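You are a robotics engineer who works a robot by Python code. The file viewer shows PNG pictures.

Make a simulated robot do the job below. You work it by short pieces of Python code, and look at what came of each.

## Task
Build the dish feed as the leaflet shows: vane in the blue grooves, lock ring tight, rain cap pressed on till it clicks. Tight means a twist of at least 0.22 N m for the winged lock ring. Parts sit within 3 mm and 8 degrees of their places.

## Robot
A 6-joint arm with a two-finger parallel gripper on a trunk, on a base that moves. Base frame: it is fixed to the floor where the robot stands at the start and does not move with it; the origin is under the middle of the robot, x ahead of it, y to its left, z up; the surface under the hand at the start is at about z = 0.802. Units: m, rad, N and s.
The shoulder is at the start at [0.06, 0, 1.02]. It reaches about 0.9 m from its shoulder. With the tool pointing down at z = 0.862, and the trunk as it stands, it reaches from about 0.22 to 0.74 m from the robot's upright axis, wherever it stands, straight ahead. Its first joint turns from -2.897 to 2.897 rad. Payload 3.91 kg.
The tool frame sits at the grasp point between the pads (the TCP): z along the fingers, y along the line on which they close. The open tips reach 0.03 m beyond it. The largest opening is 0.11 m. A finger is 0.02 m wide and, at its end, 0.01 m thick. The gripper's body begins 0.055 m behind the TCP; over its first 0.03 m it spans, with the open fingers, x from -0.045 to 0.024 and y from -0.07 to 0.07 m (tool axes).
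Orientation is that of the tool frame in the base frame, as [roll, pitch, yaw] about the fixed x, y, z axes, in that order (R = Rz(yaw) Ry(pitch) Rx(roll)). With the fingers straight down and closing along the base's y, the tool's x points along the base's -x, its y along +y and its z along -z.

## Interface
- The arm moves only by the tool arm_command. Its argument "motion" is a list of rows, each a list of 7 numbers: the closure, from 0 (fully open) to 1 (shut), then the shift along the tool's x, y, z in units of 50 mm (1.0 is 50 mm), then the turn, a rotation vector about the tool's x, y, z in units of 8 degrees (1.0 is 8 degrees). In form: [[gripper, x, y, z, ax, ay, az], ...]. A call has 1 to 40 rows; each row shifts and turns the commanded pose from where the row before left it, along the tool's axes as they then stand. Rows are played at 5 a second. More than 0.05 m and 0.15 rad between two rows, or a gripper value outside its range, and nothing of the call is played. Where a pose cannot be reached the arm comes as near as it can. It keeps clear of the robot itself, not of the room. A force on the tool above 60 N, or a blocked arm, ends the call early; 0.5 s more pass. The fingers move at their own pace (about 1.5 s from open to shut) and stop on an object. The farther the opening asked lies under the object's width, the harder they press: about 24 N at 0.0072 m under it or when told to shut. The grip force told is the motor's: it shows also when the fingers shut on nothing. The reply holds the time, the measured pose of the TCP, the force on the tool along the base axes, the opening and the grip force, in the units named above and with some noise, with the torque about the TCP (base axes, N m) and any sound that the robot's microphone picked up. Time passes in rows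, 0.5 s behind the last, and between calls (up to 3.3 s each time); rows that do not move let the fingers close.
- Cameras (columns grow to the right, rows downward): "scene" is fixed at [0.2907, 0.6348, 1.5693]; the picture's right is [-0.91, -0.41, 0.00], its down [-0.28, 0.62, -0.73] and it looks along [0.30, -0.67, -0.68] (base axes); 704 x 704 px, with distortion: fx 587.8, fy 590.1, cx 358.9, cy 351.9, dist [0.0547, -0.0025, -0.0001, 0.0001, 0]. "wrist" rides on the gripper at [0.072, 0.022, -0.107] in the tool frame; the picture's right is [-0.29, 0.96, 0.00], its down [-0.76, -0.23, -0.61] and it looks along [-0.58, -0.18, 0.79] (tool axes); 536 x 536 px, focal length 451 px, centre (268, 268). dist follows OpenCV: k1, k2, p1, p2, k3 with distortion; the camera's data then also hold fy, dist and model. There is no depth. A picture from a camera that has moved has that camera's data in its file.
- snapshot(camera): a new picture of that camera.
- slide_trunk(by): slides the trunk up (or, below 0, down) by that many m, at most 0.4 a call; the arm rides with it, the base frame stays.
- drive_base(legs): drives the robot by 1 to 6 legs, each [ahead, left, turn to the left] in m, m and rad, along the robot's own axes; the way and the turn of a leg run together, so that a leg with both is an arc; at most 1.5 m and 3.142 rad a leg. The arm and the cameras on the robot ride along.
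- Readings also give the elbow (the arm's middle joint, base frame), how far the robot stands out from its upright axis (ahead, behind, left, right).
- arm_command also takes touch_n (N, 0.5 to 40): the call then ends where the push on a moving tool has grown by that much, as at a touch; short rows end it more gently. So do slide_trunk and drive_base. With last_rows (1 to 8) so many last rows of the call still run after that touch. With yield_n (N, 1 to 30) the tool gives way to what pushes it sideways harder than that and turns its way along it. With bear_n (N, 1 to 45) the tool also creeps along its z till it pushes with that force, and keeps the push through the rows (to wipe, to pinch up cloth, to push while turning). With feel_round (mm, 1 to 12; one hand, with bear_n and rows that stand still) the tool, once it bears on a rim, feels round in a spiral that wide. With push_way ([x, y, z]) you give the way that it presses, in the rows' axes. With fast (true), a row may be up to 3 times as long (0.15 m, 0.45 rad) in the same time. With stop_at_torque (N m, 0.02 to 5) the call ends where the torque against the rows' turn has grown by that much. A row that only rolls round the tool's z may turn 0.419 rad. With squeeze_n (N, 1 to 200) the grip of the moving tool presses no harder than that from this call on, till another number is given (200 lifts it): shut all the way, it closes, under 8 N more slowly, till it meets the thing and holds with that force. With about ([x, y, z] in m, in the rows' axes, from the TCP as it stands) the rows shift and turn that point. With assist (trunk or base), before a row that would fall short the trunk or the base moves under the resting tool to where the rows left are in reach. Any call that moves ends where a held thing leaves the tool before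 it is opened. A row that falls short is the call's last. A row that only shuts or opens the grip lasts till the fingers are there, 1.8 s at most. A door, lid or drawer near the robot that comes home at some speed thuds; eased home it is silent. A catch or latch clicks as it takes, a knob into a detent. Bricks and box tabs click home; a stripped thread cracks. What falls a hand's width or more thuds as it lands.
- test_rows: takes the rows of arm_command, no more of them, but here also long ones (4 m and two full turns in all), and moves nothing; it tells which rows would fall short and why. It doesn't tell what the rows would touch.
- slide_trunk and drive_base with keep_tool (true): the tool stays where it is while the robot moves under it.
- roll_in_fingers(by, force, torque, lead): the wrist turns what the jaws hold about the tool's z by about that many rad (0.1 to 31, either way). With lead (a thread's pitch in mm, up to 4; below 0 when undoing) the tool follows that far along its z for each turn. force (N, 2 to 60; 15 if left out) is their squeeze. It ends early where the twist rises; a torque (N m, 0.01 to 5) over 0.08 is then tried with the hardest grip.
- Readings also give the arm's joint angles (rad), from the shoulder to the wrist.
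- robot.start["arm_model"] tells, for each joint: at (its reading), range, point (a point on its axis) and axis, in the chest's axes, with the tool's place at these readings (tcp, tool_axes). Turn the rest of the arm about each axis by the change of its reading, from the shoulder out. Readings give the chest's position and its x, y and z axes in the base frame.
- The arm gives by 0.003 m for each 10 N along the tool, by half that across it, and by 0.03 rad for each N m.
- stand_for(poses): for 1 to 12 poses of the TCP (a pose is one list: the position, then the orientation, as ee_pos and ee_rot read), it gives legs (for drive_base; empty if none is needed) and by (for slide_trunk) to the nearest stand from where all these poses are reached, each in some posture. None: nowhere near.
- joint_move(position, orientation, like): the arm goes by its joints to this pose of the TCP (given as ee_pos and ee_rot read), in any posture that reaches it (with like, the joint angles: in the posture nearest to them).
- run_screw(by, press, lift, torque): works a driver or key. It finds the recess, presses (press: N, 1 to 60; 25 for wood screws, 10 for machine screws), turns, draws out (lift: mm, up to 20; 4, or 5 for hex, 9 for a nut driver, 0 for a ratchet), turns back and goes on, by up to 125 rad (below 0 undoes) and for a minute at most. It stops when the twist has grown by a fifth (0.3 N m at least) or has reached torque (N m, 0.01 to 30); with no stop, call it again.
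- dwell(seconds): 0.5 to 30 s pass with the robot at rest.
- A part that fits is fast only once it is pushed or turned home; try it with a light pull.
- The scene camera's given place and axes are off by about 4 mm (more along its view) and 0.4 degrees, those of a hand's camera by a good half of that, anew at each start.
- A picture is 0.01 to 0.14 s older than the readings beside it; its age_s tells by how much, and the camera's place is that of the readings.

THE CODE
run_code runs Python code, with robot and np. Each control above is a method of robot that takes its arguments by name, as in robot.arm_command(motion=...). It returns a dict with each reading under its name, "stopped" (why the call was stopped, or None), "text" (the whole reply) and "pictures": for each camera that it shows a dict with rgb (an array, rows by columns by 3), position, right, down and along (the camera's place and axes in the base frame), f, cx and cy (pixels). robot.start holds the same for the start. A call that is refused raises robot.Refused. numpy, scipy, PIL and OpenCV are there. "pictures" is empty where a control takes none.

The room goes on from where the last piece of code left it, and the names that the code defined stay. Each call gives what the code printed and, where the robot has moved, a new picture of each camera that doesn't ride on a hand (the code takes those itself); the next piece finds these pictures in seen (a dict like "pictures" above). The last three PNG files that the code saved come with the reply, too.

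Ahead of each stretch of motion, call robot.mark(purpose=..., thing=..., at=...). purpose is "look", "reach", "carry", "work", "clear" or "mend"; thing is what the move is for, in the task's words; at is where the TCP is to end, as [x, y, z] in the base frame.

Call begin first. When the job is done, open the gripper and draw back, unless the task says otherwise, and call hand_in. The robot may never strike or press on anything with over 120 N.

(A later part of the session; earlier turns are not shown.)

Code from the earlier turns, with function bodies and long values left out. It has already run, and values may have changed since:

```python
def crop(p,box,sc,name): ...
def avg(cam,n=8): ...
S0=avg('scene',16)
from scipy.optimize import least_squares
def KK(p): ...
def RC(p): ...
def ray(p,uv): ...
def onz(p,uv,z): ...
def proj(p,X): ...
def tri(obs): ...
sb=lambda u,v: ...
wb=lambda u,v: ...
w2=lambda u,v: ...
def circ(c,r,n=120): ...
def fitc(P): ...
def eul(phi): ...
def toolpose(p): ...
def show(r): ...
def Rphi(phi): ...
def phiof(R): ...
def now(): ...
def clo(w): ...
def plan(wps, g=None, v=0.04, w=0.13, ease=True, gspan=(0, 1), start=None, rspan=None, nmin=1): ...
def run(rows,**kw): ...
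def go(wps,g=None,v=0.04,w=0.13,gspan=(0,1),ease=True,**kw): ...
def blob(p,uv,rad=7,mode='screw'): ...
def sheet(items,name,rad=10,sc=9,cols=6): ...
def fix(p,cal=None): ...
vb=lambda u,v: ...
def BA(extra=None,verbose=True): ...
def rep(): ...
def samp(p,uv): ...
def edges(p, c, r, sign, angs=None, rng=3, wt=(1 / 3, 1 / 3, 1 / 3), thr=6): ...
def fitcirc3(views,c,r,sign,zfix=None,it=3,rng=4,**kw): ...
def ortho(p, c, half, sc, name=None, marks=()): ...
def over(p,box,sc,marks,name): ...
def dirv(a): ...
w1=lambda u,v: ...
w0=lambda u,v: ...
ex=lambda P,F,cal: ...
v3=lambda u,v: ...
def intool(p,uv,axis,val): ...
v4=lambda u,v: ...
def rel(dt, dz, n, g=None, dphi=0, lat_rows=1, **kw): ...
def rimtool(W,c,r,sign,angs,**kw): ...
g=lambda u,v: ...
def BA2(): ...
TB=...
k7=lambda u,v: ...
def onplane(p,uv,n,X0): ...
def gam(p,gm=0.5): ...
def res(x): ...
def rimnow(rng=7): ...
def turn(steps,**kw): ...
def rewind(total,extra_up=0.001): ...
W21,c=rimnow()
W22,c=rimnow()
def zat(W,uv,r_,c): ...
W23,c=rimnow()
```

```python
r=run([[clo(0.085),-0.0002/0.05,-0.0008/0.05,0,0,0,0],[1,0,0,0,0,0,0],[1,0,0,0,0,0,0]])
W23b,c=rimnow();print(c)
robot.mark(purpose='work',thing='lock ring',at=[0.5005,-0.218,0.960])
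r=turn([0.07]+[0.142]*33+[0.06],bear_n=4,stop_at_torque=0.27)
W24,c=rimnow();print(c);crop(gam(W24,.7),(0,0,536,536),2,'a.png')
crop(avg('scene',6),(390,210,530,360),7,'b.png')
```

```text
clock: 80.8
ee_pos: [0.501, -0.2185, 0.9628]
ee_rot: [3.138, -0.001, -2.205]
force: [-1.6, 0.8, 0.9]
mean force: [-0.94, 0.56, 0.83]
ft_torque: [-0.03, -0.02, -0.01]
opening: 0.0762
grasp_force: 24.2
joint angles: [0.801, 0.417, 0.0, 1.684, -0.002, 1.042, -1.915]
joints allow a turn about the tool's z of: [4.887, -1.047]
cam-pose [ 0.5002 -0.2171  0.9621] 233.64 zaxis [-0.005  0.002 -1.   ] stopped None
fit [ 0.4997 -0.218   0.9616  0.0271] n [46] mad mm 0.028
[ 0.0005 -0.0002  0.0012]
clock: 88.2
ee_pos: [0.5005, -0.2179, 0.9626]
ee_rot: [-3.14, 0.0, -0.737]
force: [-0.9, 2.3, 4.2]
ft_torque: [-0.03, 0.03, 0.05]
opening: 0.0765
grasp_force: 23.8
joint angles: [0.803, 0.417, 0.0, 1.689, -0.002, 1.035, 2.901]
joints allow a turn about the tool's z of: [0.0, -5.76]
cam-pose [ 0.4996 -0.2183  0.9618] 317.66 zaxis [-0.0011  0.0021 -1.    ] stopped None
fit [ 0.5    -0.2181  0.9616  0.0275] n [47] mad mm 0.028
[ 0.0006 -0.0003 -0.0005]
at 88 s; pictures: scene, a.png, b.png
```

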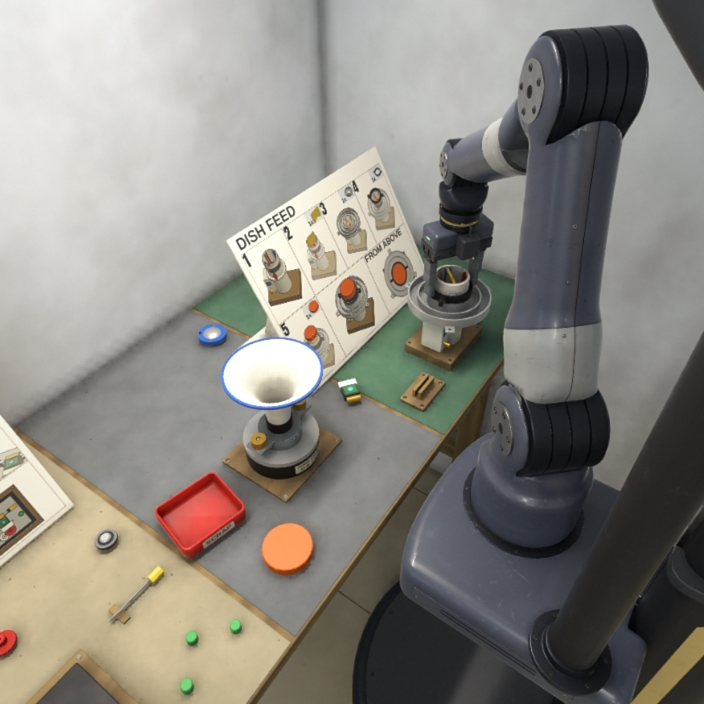

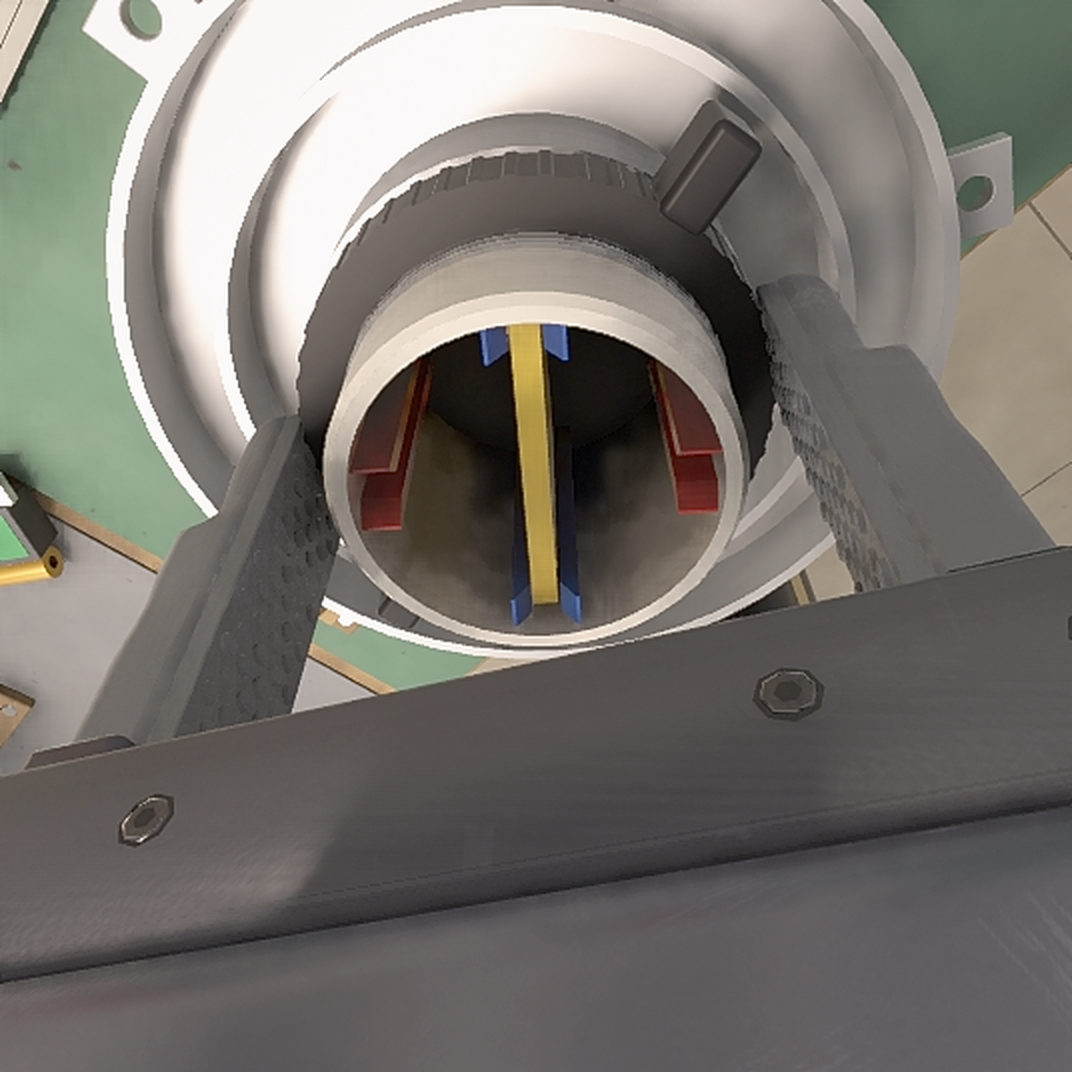

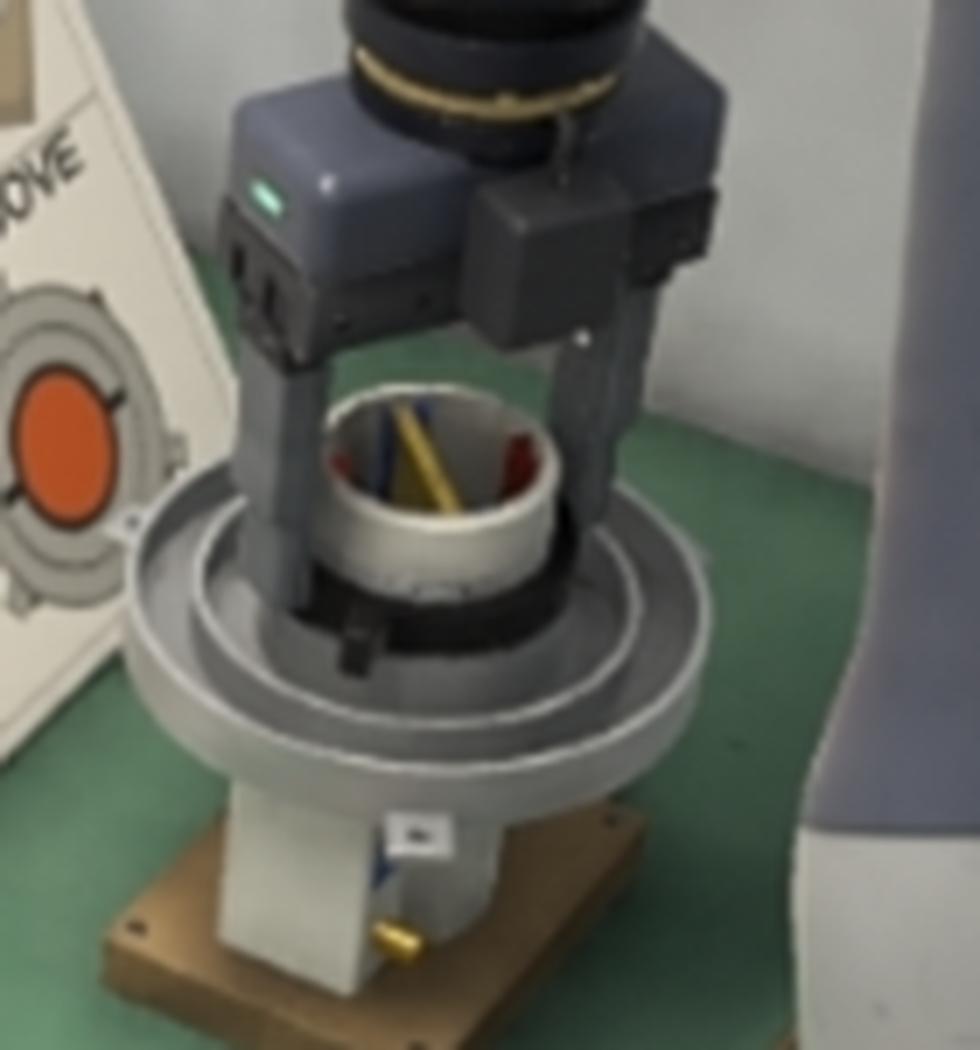

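```python
def rewind(total,extra_up=0.001):
    g_=clo(0.09);u=np.radians(8)
    mid=total-0.03-0.11-0.14-0.12-0.04;n=int(np.ceil(mid/0.41))
    rows=[[g_,0,0,0,0,0,0],[g_,0,0,-0.008/0.05,0,0,-0.03/u],[g_,0,0,-0.009/0.05,0,0,-0.11/u]]+[[g_,0,0,0,0,0,-mid/n/u]]*n
    rows+=[[g_,0,0,0.004/0.05,0,0,-0.14/u],[g_,0,0,0.008/0.05,0,0,-0.12/u],[g_,0,0,(0.005-extra_up)/0.05,0,0,-0.04/u]]
    return run([[float(x) for x in a] for a in rows])
robot.mark(purpose='reach',thing='lock ring',at=[0.5005,-0.2183,0.961])
r=rewind(5.3,extra_up=0.002)
W25,c=rimnow();print(c)
if not r['stopped'] and np.abs(c).max()<0.003:
    r=run([[clo(0.085),float(c[0]*0.7/0.05),float((c[1]+0.0002)*0.7/0.05),float(min(0,c[2]+0.0005)/0.05),0,0,0],[1,0,0,0,0,0,0],[1,0,0,0,0,0,0]])
    W25b,c=rimnow();print(c)
    robot.mark(purpose='work',thing='lock ring',at=[0.5005,-0.218,0.960])
    r=turn([0.06]+[0.125]*38+[0.06],bear_n=3,stop_at_torque=0.27)
W26,c=rimnow();print(c);crop(gam(W26,.7),(0,0,536,536),2,'a.png')
crop(avg('scene',6),(390,210,530,360),7,'b.png')
```

```text
clock: 92.4
ee_pos: [0.5009, -0.2184, 0.9627]
ee_rot: [3.136, -0.001, -1.723]
force: [0.8, -0.3, 0.3]
ft_torque: [-0.02, -0.02, -0.01]
opening: 0.0903
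grasp_force: 0.0
joint angles: [0.801, 0.419, 0.0, 1.688, -0.005, 1.037, -2.395]
joints allow a turn about the tool's z of: [5.411, -0.524]
cam-pose [ 0.4997 -0.2191  0.9613] 261.25 zaxis [-0.0053 -0.0023 -1.    ] stopped None
fit [ 0.4999 -0.219   0.9616  0.0273] n [47] mad mm 0.029
[-0.0001 -0.0002 -0.0003]
clock: 93.8
ee_pos: [0.501, -0.2179, 0.963]
ee_rot: [3.136, -0.001, -1.723]
force: [-0.6, 1.2, 1.1]
mean force: [-0.94, 0.7, 0.38]
ft_torque: [0.01, 0.0, 0.02]
opening: 0.0768
grasp_force: 24.0
joint angles: [0.799, 0.419, 0.0, 1.688, -0.005, 1.038, -2.393]
joints allow a turn about the tool's z of: [5.411, -0.524]
cam-pose [ 0.4996 -0.2181  0.9608] 261.2 zaxis [-0.0068 -0.0016 -1.    ] stopped None
fit [ 0.4995 -0.2191  0.9616  0.0271] n [47] mad mm 0.026
[ 0.0005 -0.0001 -0.0001]
clock: 98.5
ee_pos: [0.5009, -0.2184, 0.9622]
ee_rot: [3.137, -0.002, 2.182]
force: [-0.5, -0.2, 0.6]
ft_torque: [0.02, -0.04, -0.3]
opening: 0.0768
grasp_force: 23.9
joint angles: [0.805, 0.421, 0.0, 1.688, 0.003, 1.035, -0.026]
joints allow a turn about the tool's z of: [2.967, -2.967]
stopped in row 21: the torque grew by the amount asked; the commanded pose is now the measured one
cam-pose [ 0.5002 -0.2176  0.9611] 124.96 zaxis [ 0.0014  0.0036 -1.    ] stopped stopped in row 21: the torque grew by the amount asked; the commanded pose is now the measured one
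fit [ 0.4999 -0.2176  0.9616  0.0274] n [47] mad mm 0.027
[ 0.0004 -0.0002 -0.0009]
at 98 s; pictures: scene, a.png, b.png
```

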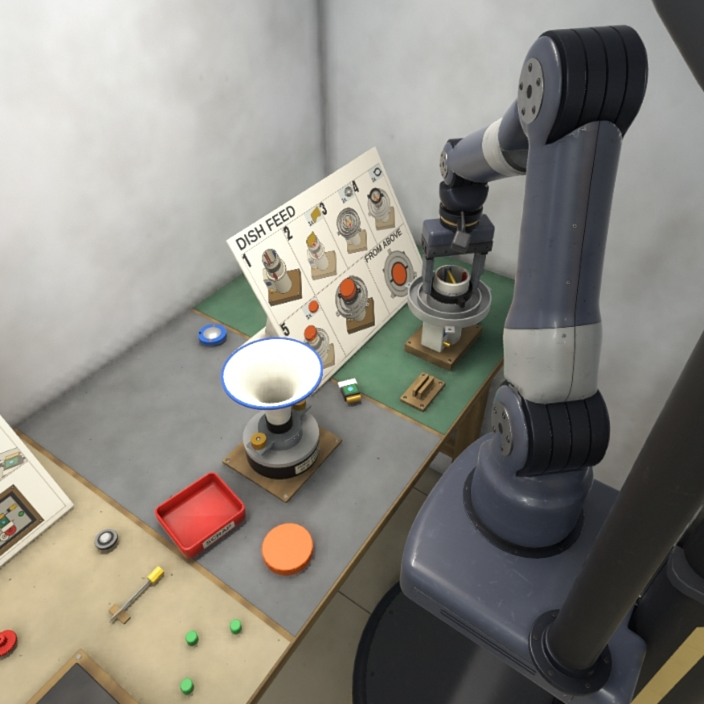

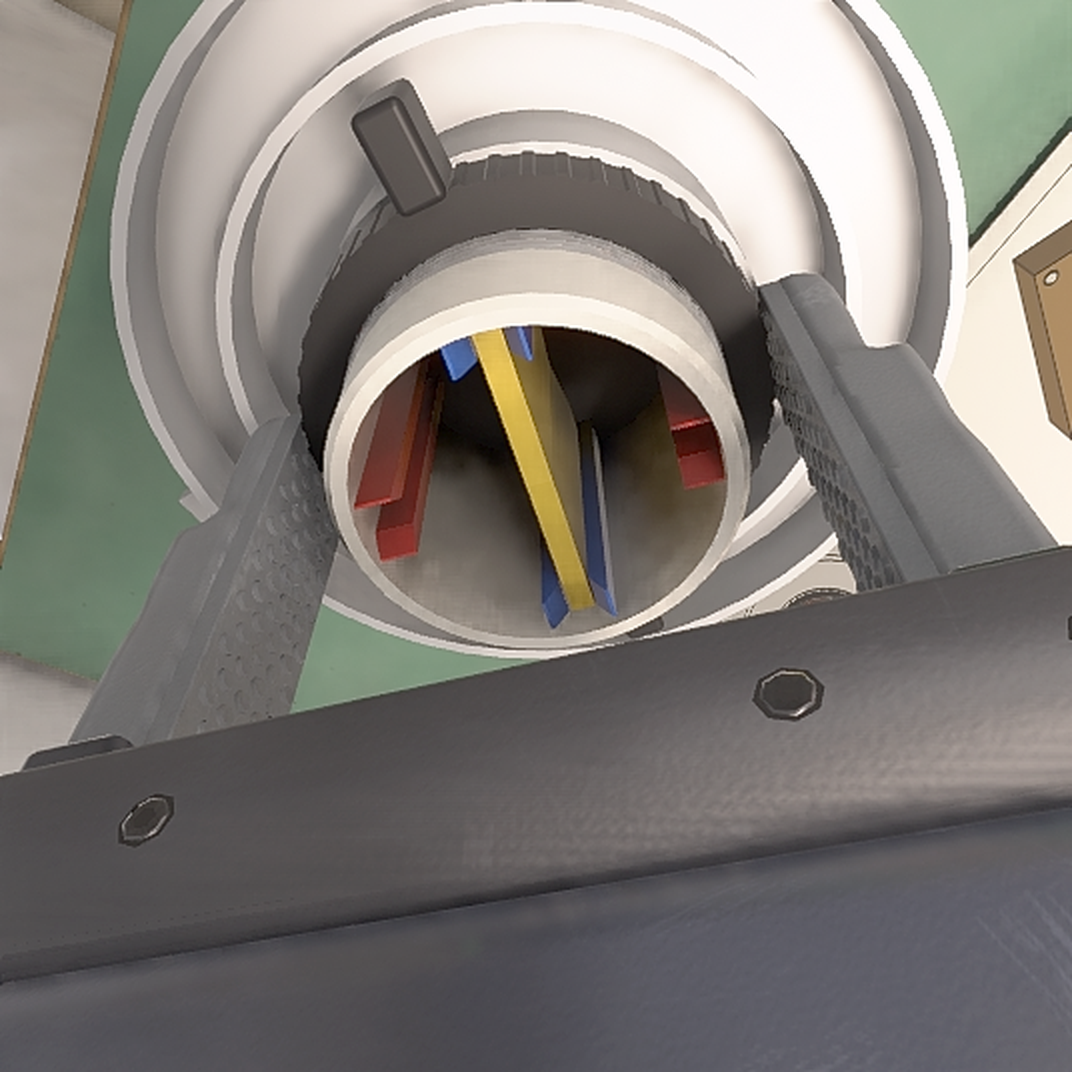

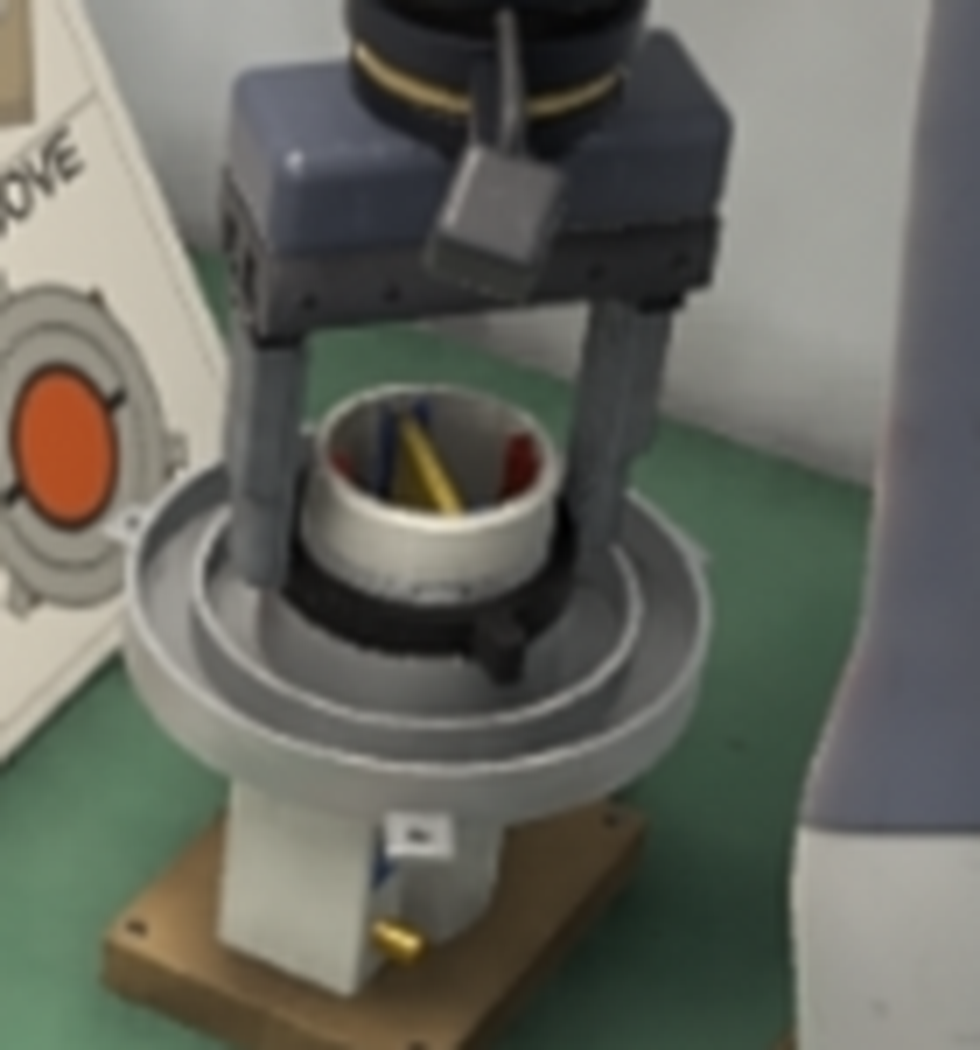

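```python
r=turn([0.01,0.01,0,0])
```

```text
clock: 99.3
ee_pos: [0.5009, -0.2184, 0.9622]
ee_rot: [3.138, 0.001, 2.183]
force: [1.2, -3.0, 1.3]
mean force: [-0.05, -2.15, 1.27]
ft_torque: [-0.03, -0.03, -0.04]
opening: 0.0768
grasp_force: 23.7
joint angles: [0.805, 0.419, 0.0, 1.689, 0.005, 1.033, -0.026]
joints allow a turn about the tool's z of: [2.967, -2.967]
cam-pose [ 0.5001 -0.2175  0.961 ] 124.99 zaxis [ 0.002   0.0031 -1.    ] stopped None
at 99 s; pictures: scene
```

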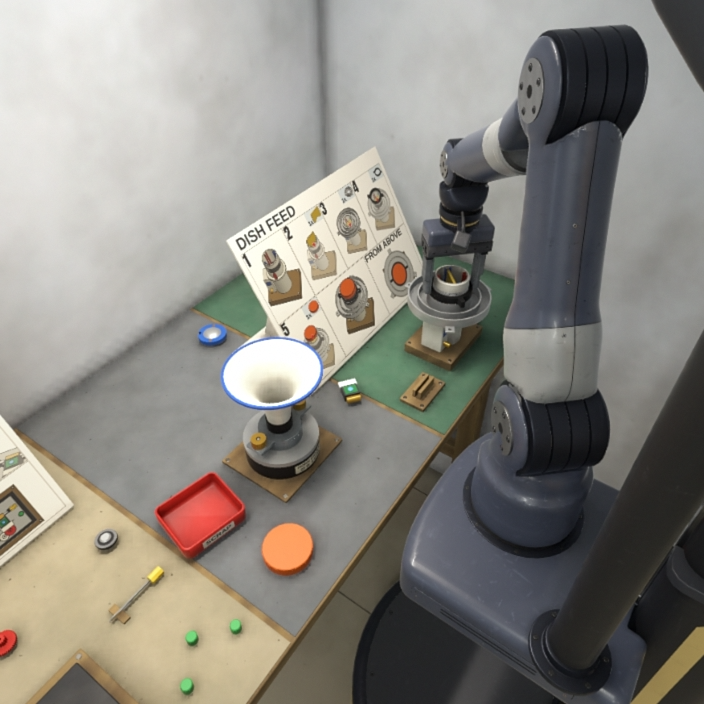

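```python
r=turn([0.013,0.013,0,0])
cp=[(140+u/3.5,300+v/3.5) for u,v in[(426,875),(525,780),(606,858),(505,946),(455,810),(585,803),(580,918),(450,928)]]
Sf=fix(S0)
for z in(0.812,0.816,0.82):print(z,fitc(onz(Sf,cp,z)))
c_,r_,_=fitc(onz(Sf,cp,0.816))
over(Sf,(250,510,325,585),12,[circ([*c_,0.816],r_),circ([*c_,0.802],r_)],'a.png')
```

```text
clock: 100.2
ee_pos: [0.5009, -0.2184, 0.9622]
ee_rot: [3.139, -0.001, 2.169]
force: [-0.1, -1.7, 0.9]
mean force: [0.4, -2.63, 0.94]
ft_torque: [-0.01, -0.05, 0.32]
opening: 0.0768
grasp_force: 23.5
joint angles: [0.805, 0.417, 0.0, 1.691, 0.005, 1.031, -0.012]
joints allow a turn about the tool's z of: [2.967, -2.967]
cam-pose [ 0.501  -0.2186  0.9605] 124.35 zaxis [ 0.0044  0.0014 -1.    ] stopped None
0.812 (array([0.5593, 0.2871]), np.float64(0.03551), np.float64(0.00037))
0.816 (array([0.5579, 0.2889]), np.float64(0.03532), np.float64(0.00037))
0.82 (array([0.5565, 0.2907]), np.float64(0.03514), np.float64(0.00036))
at 100 s; pictures: scene, a.png
```

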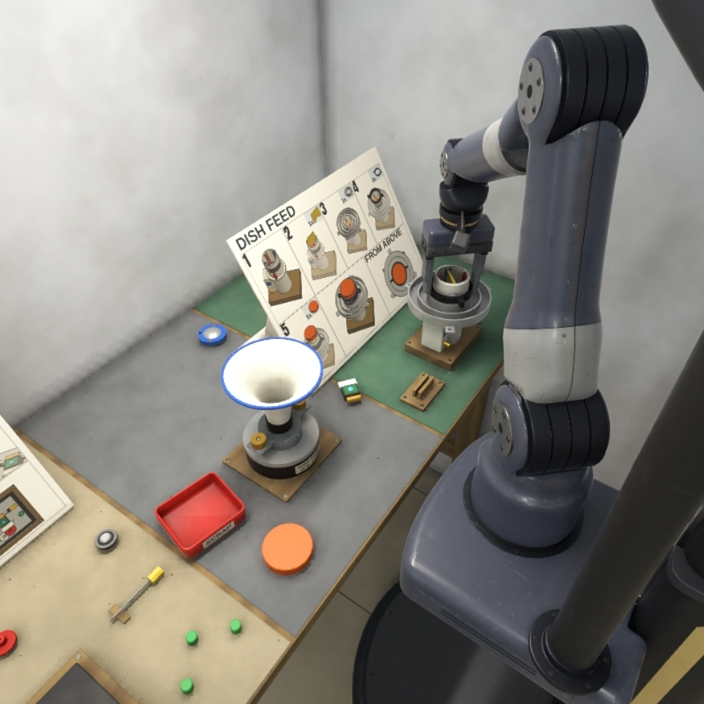

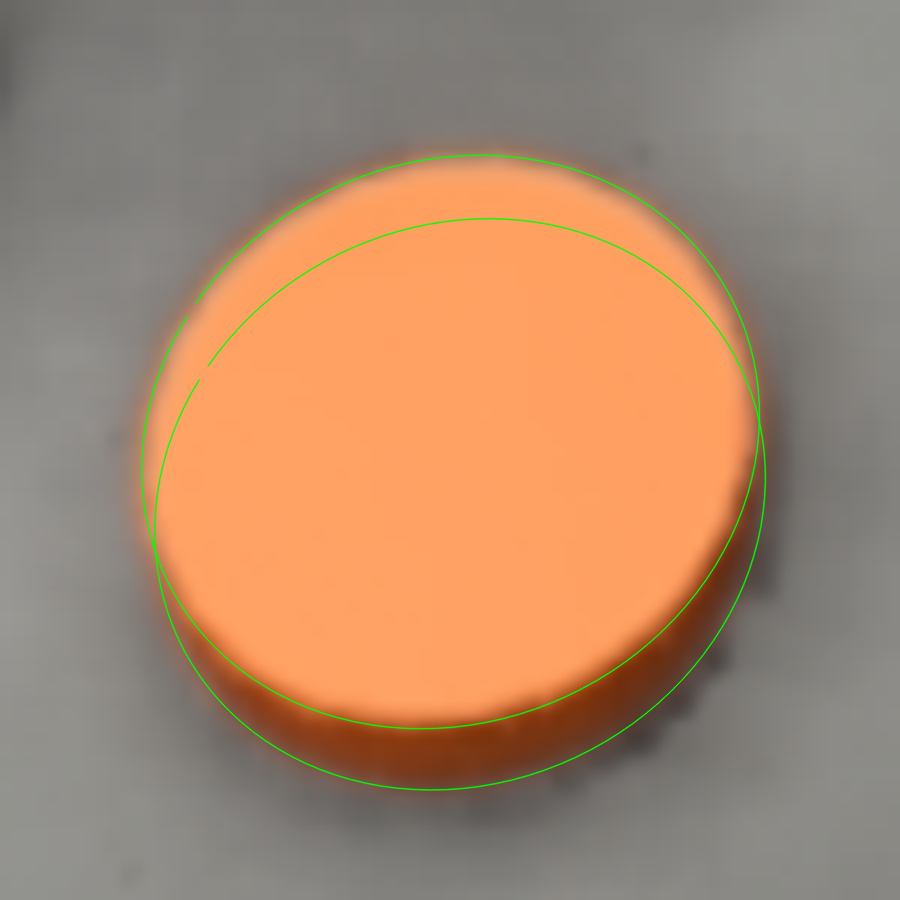

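```python
robot.mark(purpose='clear',thing='lock ring',at=[0.5005,-0.218,1.01])
g_=clo(0.09)
r=run([[g_,0,0,0,0,0,0]]+[[g_,0,0,-d/0.05,0,0,0] for d in(0.008,0.018,0.024)])
W27=avg('wrist',4);crop(gam(W27,.8),(0,0,536,536),2,'b.png')
rows,T=plan([(0.505,-0.17,1.04,125),(0.52,0.03,1.055,125),(0.535,0.23,1.04,125),(0.556,0.287,0.96,125),(0.558,0.289,0.88,125)],v=0.042)
tr=robot.test_rows(motion=rows)['text'];print(len(rows),tr)
if 'every row' in tr:
    robot.mark(purpose='reach',thing='rain cap',at=[0.558,0.289,0.835])
    r=run(rows)
    W28=avg('wrist',5)
    over(fix(W28),(0,0,536,536),2,[circ([0.558,0.289,0.816],0.035)],'a.png')
```

```text
clock: 102.3
ee_pos: [0.5001, -0.2186, 1.0117]
ee_rot: [3.137, -0.001, 2.151]
force: [-0.2, -0.2, -0.3]
ft_torque: [-0.02, 0.01, 0.04]
opening: 0.0899
grasp_force: 0.0
joint angles: [0.806, 0.346, 0.0, 1.616, 0.003, 1.18, 0.005]
joints allow a turn about the tool's z of: [2.967, -2.967]
cam-pose [ 0.4987 -0.2193  1.0096] 123.19 zaxis [ 0.0044  0.0002 -1.    ] stopped None
18 every row is in reach
clock: 106.7
ee_pos: [0.5583, 0.2904, 0.8822]
ee_rot: [-3.141, 0.001, 2.184]
force: [0.4, -0.1, -0.5]
ft_torque: [0.01, -0.02, -0.01]
opening: 0.0899
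grasp_force: 0.0
joint angles: [-0.756, 0.456, 0.0, 1.967, 0.002, 0.719, 1.536]
joints allow a turn about the tool's z of: [1.396, -4.538]
cam-pose [0.5587 0.2913 0.8807] 125.03 zaxis [-0.0021 -0.001  -1.    ] stopped None
at 107 s; pictures: scene, b.png, a.png
```

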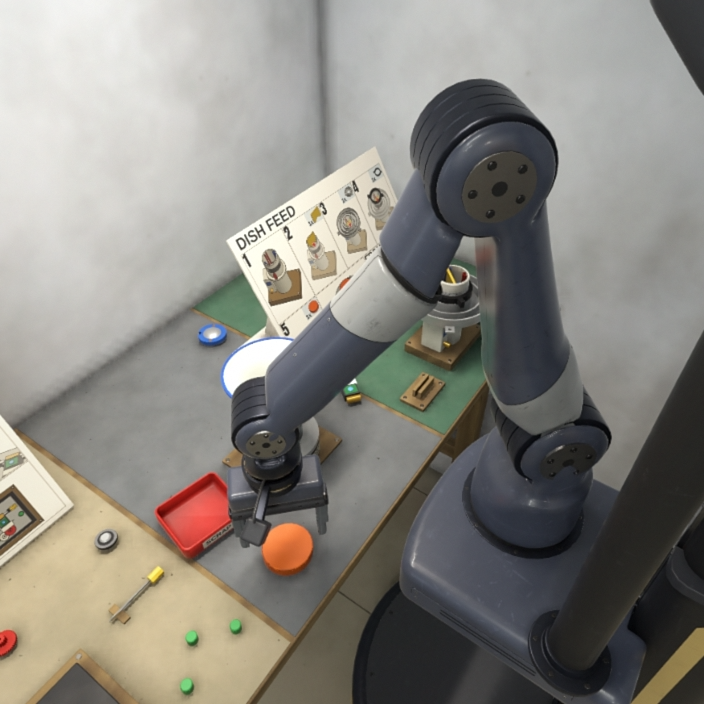

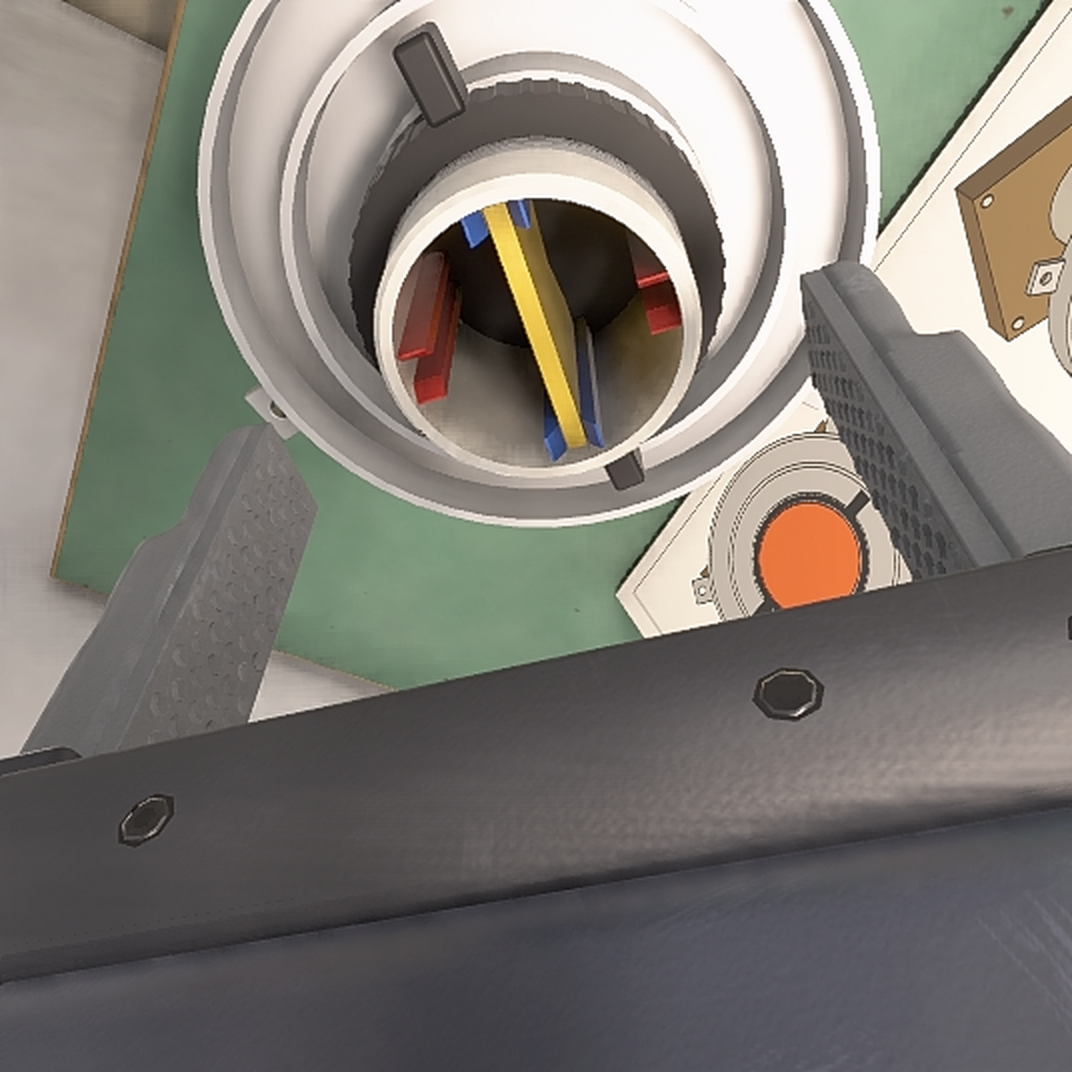

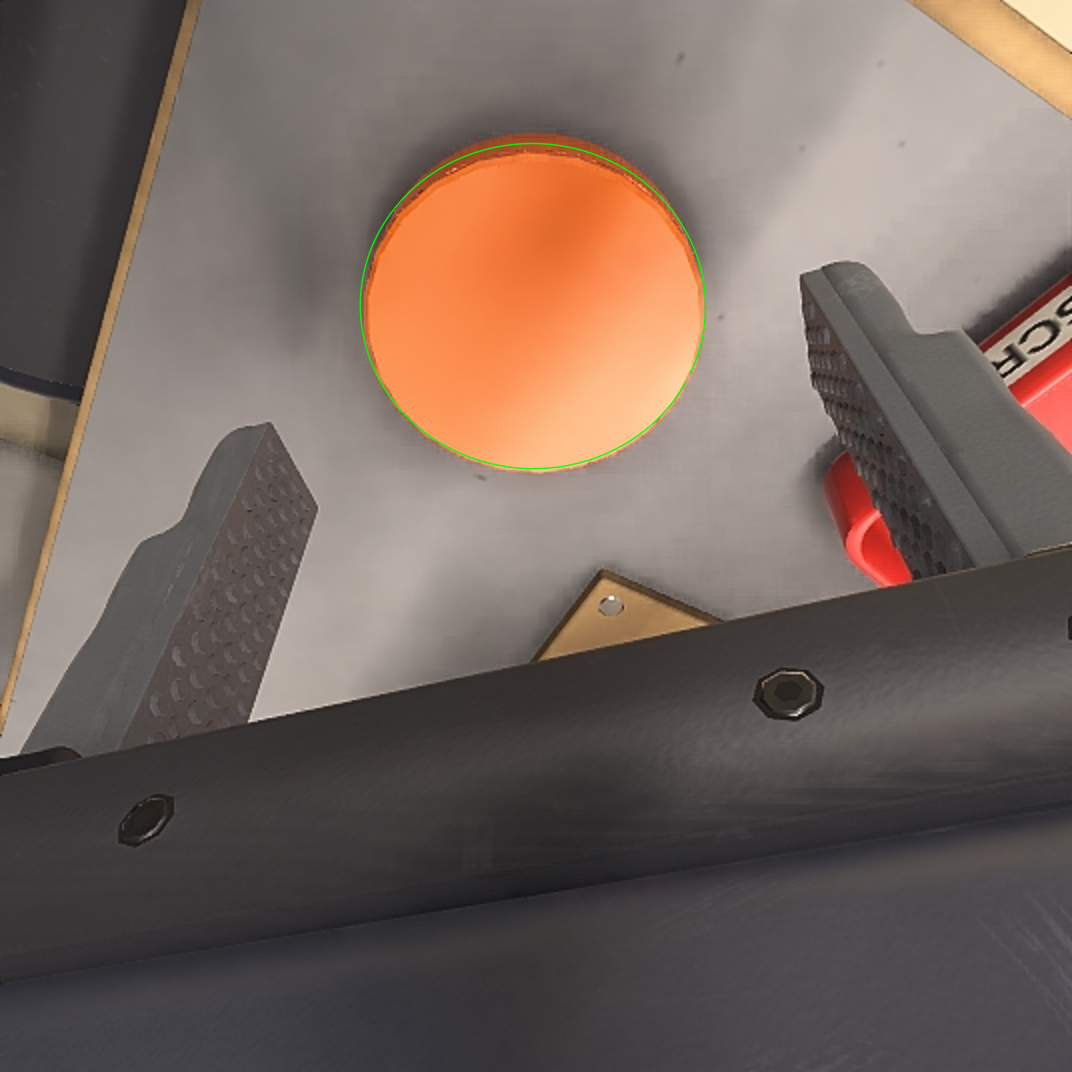

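```python
wo=(1,0,-1)
CP=fitcirc3([(fix(W28),np.arange(205,375,3)),(fix(S0),np.arange(225,395,4))],[0.558,0.289,0.816],0.035,-1,wt=wo)
C28=fitcirc3([(fix(W28),np.arange(205,375,3))],CP[:3],CP[3],-1,zfix=CP[2],wt=wo)
t,R=toolpose(W28);c=R.T@(C28[:3]-t);print(c)
print('bottom edge z',t[2]-[z for z in np.arange(0.06,0.1,0.0001) if np.linalg.norm(intool(W28,(267,67),2,z)[:2]-c[:2])<C28[3]][0])
if np.abs(c[:2]).max()<0.006:
    r=rel((c[0],c[1]+0.0002),0.0482,10,lat_rows=4,g=clo(0.083),touch_n=3)
W29=avg('wrist',5)
c=rimtool(W29,C28[:3],C28[3],-1,np.arange(205,375,3),wt=wo,rng=6);print(c)
crop(W29,(0,0,536,536),2,'a.png')
```

```text
fit [0.5582 0.2892 0.8186 0.0343] n [57, 43] mad mm 0.212
fit [0.5584 0.2888 0.8186 0.0342] n [57] mad mm 0.051
[-0.0019 -0.0015  0.0621]
bottom edge z 0.8045250689161856
clock: 109.2
ee_pos: [0.5588, 0.2875, 0.8353]
ee_rot: [-3.141, 0.001, 2.184]
force: [0.4, 0.1, -0.3]
ft_torque: [-0.04, -0.02, 0.01]
opening: 0.0829
grasp_force: 0.1
joint angles: [-0.747, 0.581, 0.0, 1.993, 0.002, 0.569, 1.527]
joints allow a turn about the tool's z of: [1.396, -4.538]
cam-pose [0.5581 0.2887 0.8328] 125.08 zaxis [-0.0037 -0.001  -1.    ] stopped None
fit [0.5573 0.2912 0.8186 0.0333] n [57] mad mm 0.08
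[0.0008 0.0003 0.0172]
at 109 s; pictures: scene, a.png
```

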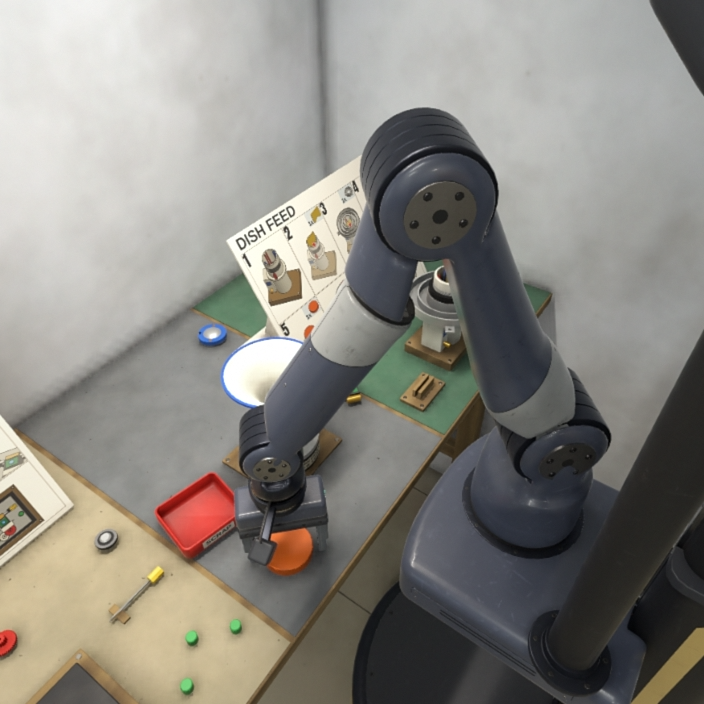

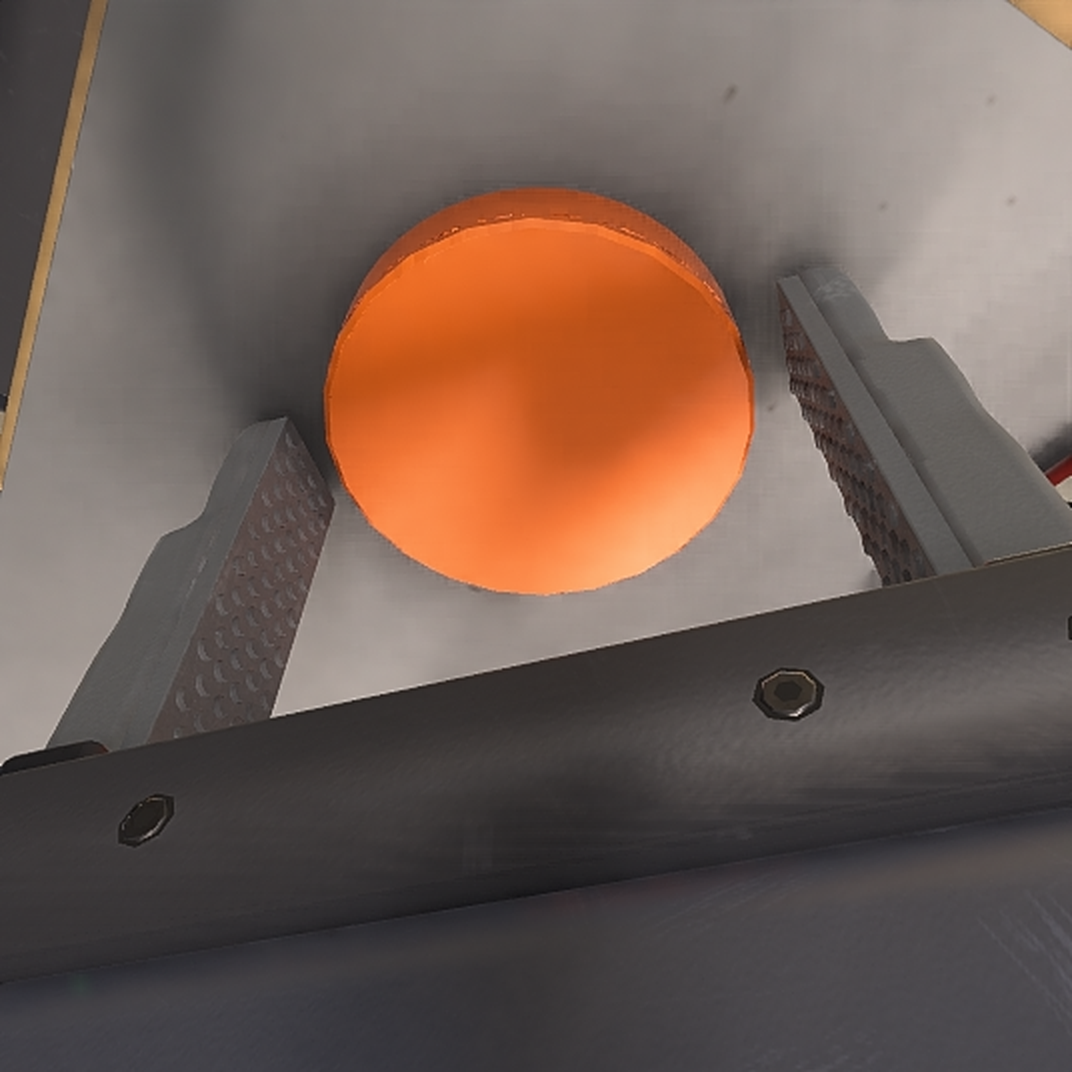

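```python
r=run([[clo(0.077),0.0006/0.05,0.0004/0.05,0,0,0,0],[1,0,0,0,0,0,0],[1,0,0,0,0,0,0]])
W30=avg('wrist',4);p,R=now()
rows,T=plan([(p[0],p[1],0.88,125),(0.552,0.287,0.97,125),(0.525,0.22,1.045,125),(0.515,0.03,1.06,125),(0.503,-0.16,1.04,125),(0.5003,-0.2182,1.008,125)],v=0.04)
tr=robot.test_rows(motion=rows)['text'];print(len(rows),tr)
if 'every row' in tr and 0.062<r['opening']<0.072:
    robot.mark(purpose='carry',thing='rain cap',at=[0.5003,-0.2182,1.008])
    r=run(rows)
    W31=avg('wrist',5)
    over(gam(fix(W31),.8),(0,0,536,536),2,[circ(TB[:3],0.0305)],'a.png')
    crop(avg('scene',6),(390,190,530,340),7,'b.png')
```

```text
clock: 111.0
ee_pos: [0.5577, 0.2898, 0.8343]
ee_rot: [-3.141, -0.003, 2.182]
force: [-0.5, -0.3, 0.1]
mean force: [0.28, 0.16, 0.35]
ft_torque: [-0.01, -0.01, 0.04]
opening: 0.0692
grasp_force: 23.9
joint angles: [-0.749, 0.585, 0.0, 1.993, 0.009, 0.564, 1.524]
joints allow a turn about the tool's z of: [1.396, -4.538]
cam-pose [0.5579 0.2895 0.8339] 125.05 zaxis [-0.0032  0.003  -1.    ] stopped None
20 every row is in reach
clock: 116.0
ee_pos: [0.5018, -0.2194, 1.0098]
ee_rot: [3.141, 0.0, 2.183]
force: [0.2, -0.3, -0.5]
ft_torque: [-0.03, 0.01, 0.0]
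opening: 0.0692
grasp_force: 23.2
joint angles: [0.801, 0.353, 0.0, 1.613, 0.002, 1.178, -0.019]
joints allow a turn about the tool's z of: [2.967, -2.967]
cam-pose [ 0.503  -0.2204  1.0088] 125.05 zaxis [-0.0003  0.0019 -1.    ] stopped None
at 116 s; pictures: scene, a.png, b.png
```

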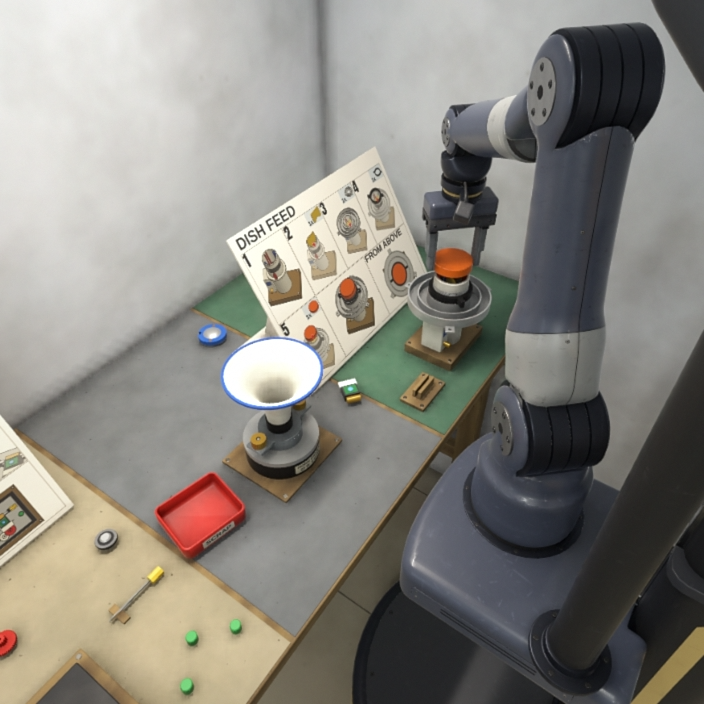

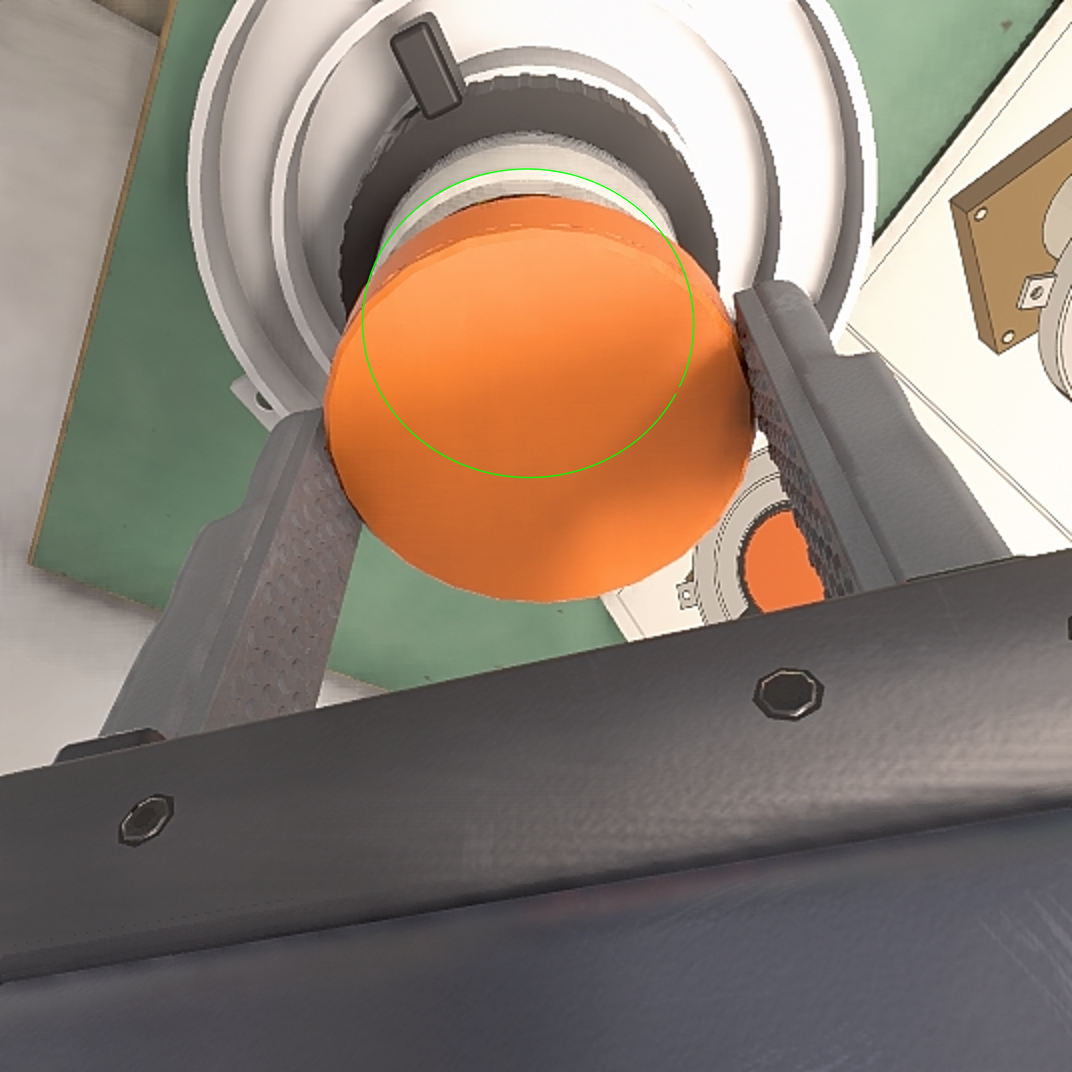

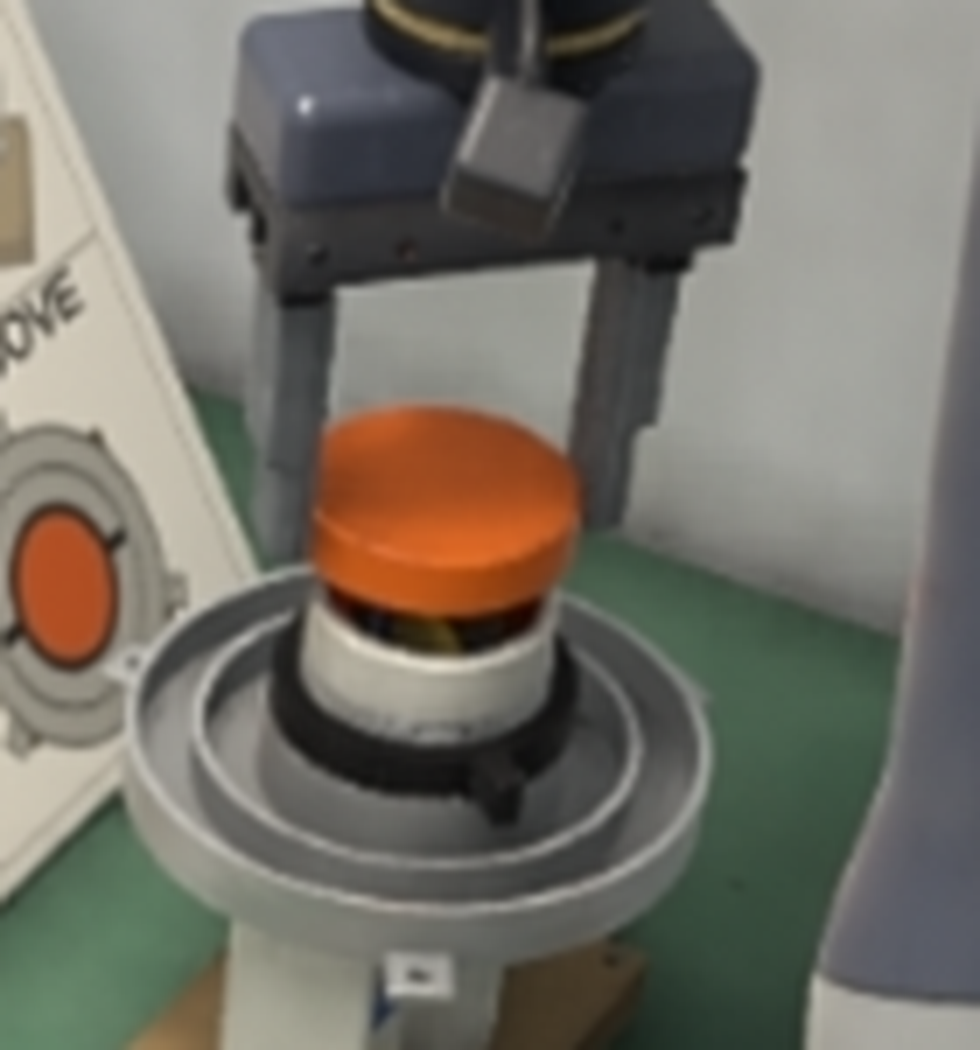

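```python
c27=rimtool(W27,TB[:3],0.0273,1,None,rng=6);t,R=toolpose(W27);C27=t+R@c27;q=fix(W27)
specs=[(-0.023,0.0314,-1,np.arange(55,165,3),(1/3,1/3,1/3)),(-0.0395,0.0748,-1,np.r_[0:45:2,170:215:2],(1/3,1/3,1/3))]
mod=[]
for dz,r_,sg,an,w_ in specs:
    mod.append(fitcirc3([(q,an)],C27+[0,0,dz],r_,sg,zfix=C27[2]+dz,wt=w_)-np.r_[C27,0])
print(mod)
q=fix(W31);t,R=toolpose(W31);x=TB[:3].copy()
for it in range(3):
    E=[edges(q,x+m[:3],m[3],sp[2],sp[3],4 if it==0 else 2) for m,sp in zip(mod,specs)]
    s=least_squares(lambda x:1000*np.concatenate([np.linalg.norm(onz(q,e,x[2]+m[2])[:,:2]-x[:2]-m[:2],axis=1)-m[3] for e,m in zip(E,mod)]),x,loss='soft_l1',f_scale=0.1,x_scale=0.001);x=s.x
ct=R.T@(x-t);print('tube in tool',ct,np.median(np.abs(s.fun)))
for r_ in(0.0342,0.0347):
    cc=rimtool(W31,t+R@np.array([0,0,0.017]),r_,-1,np.arange(222,362,3),wt=wo,rng=5);print(r_,cc)
over(q,(140,70,400,320),4,[circ(t+R@cc,0.0347),circ(t+R@(cc+[0,0,0.0135]),0.0347)],'a.png')
```

```text
fit [ 0.4983 -0.2181  0.9616  0.0271] n [90] mad mm 0.044
fit [ 0.4983 -0.218   0.9376  0.0308] n [35] mad mm 0.079
fit [ 0.4985 -0.2172  0.9211  0.0739] n [39] mad mm 0.046
[array([-0.0001,  0.0006, -0.023 ,  0.0308]), array([ 0.0001,  0.0013, -0.0395,  0.0739])]
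tube in tool [ 0.0026 -0.0012  0.0474] 0.07777959188535327
fit [ 0.5035 -0.2211  0.9918  0.0342] n [47] mad mm 0.085
0.0342 [-0.0009 -0.      0.0171]
fit [ 0.5035 -0.2211  0.9918  0.0342] n [47] mad mm 0.084
0.0347 [-0.002  -0.0003  0.0189]
at 116 s; pictures: a.png
```

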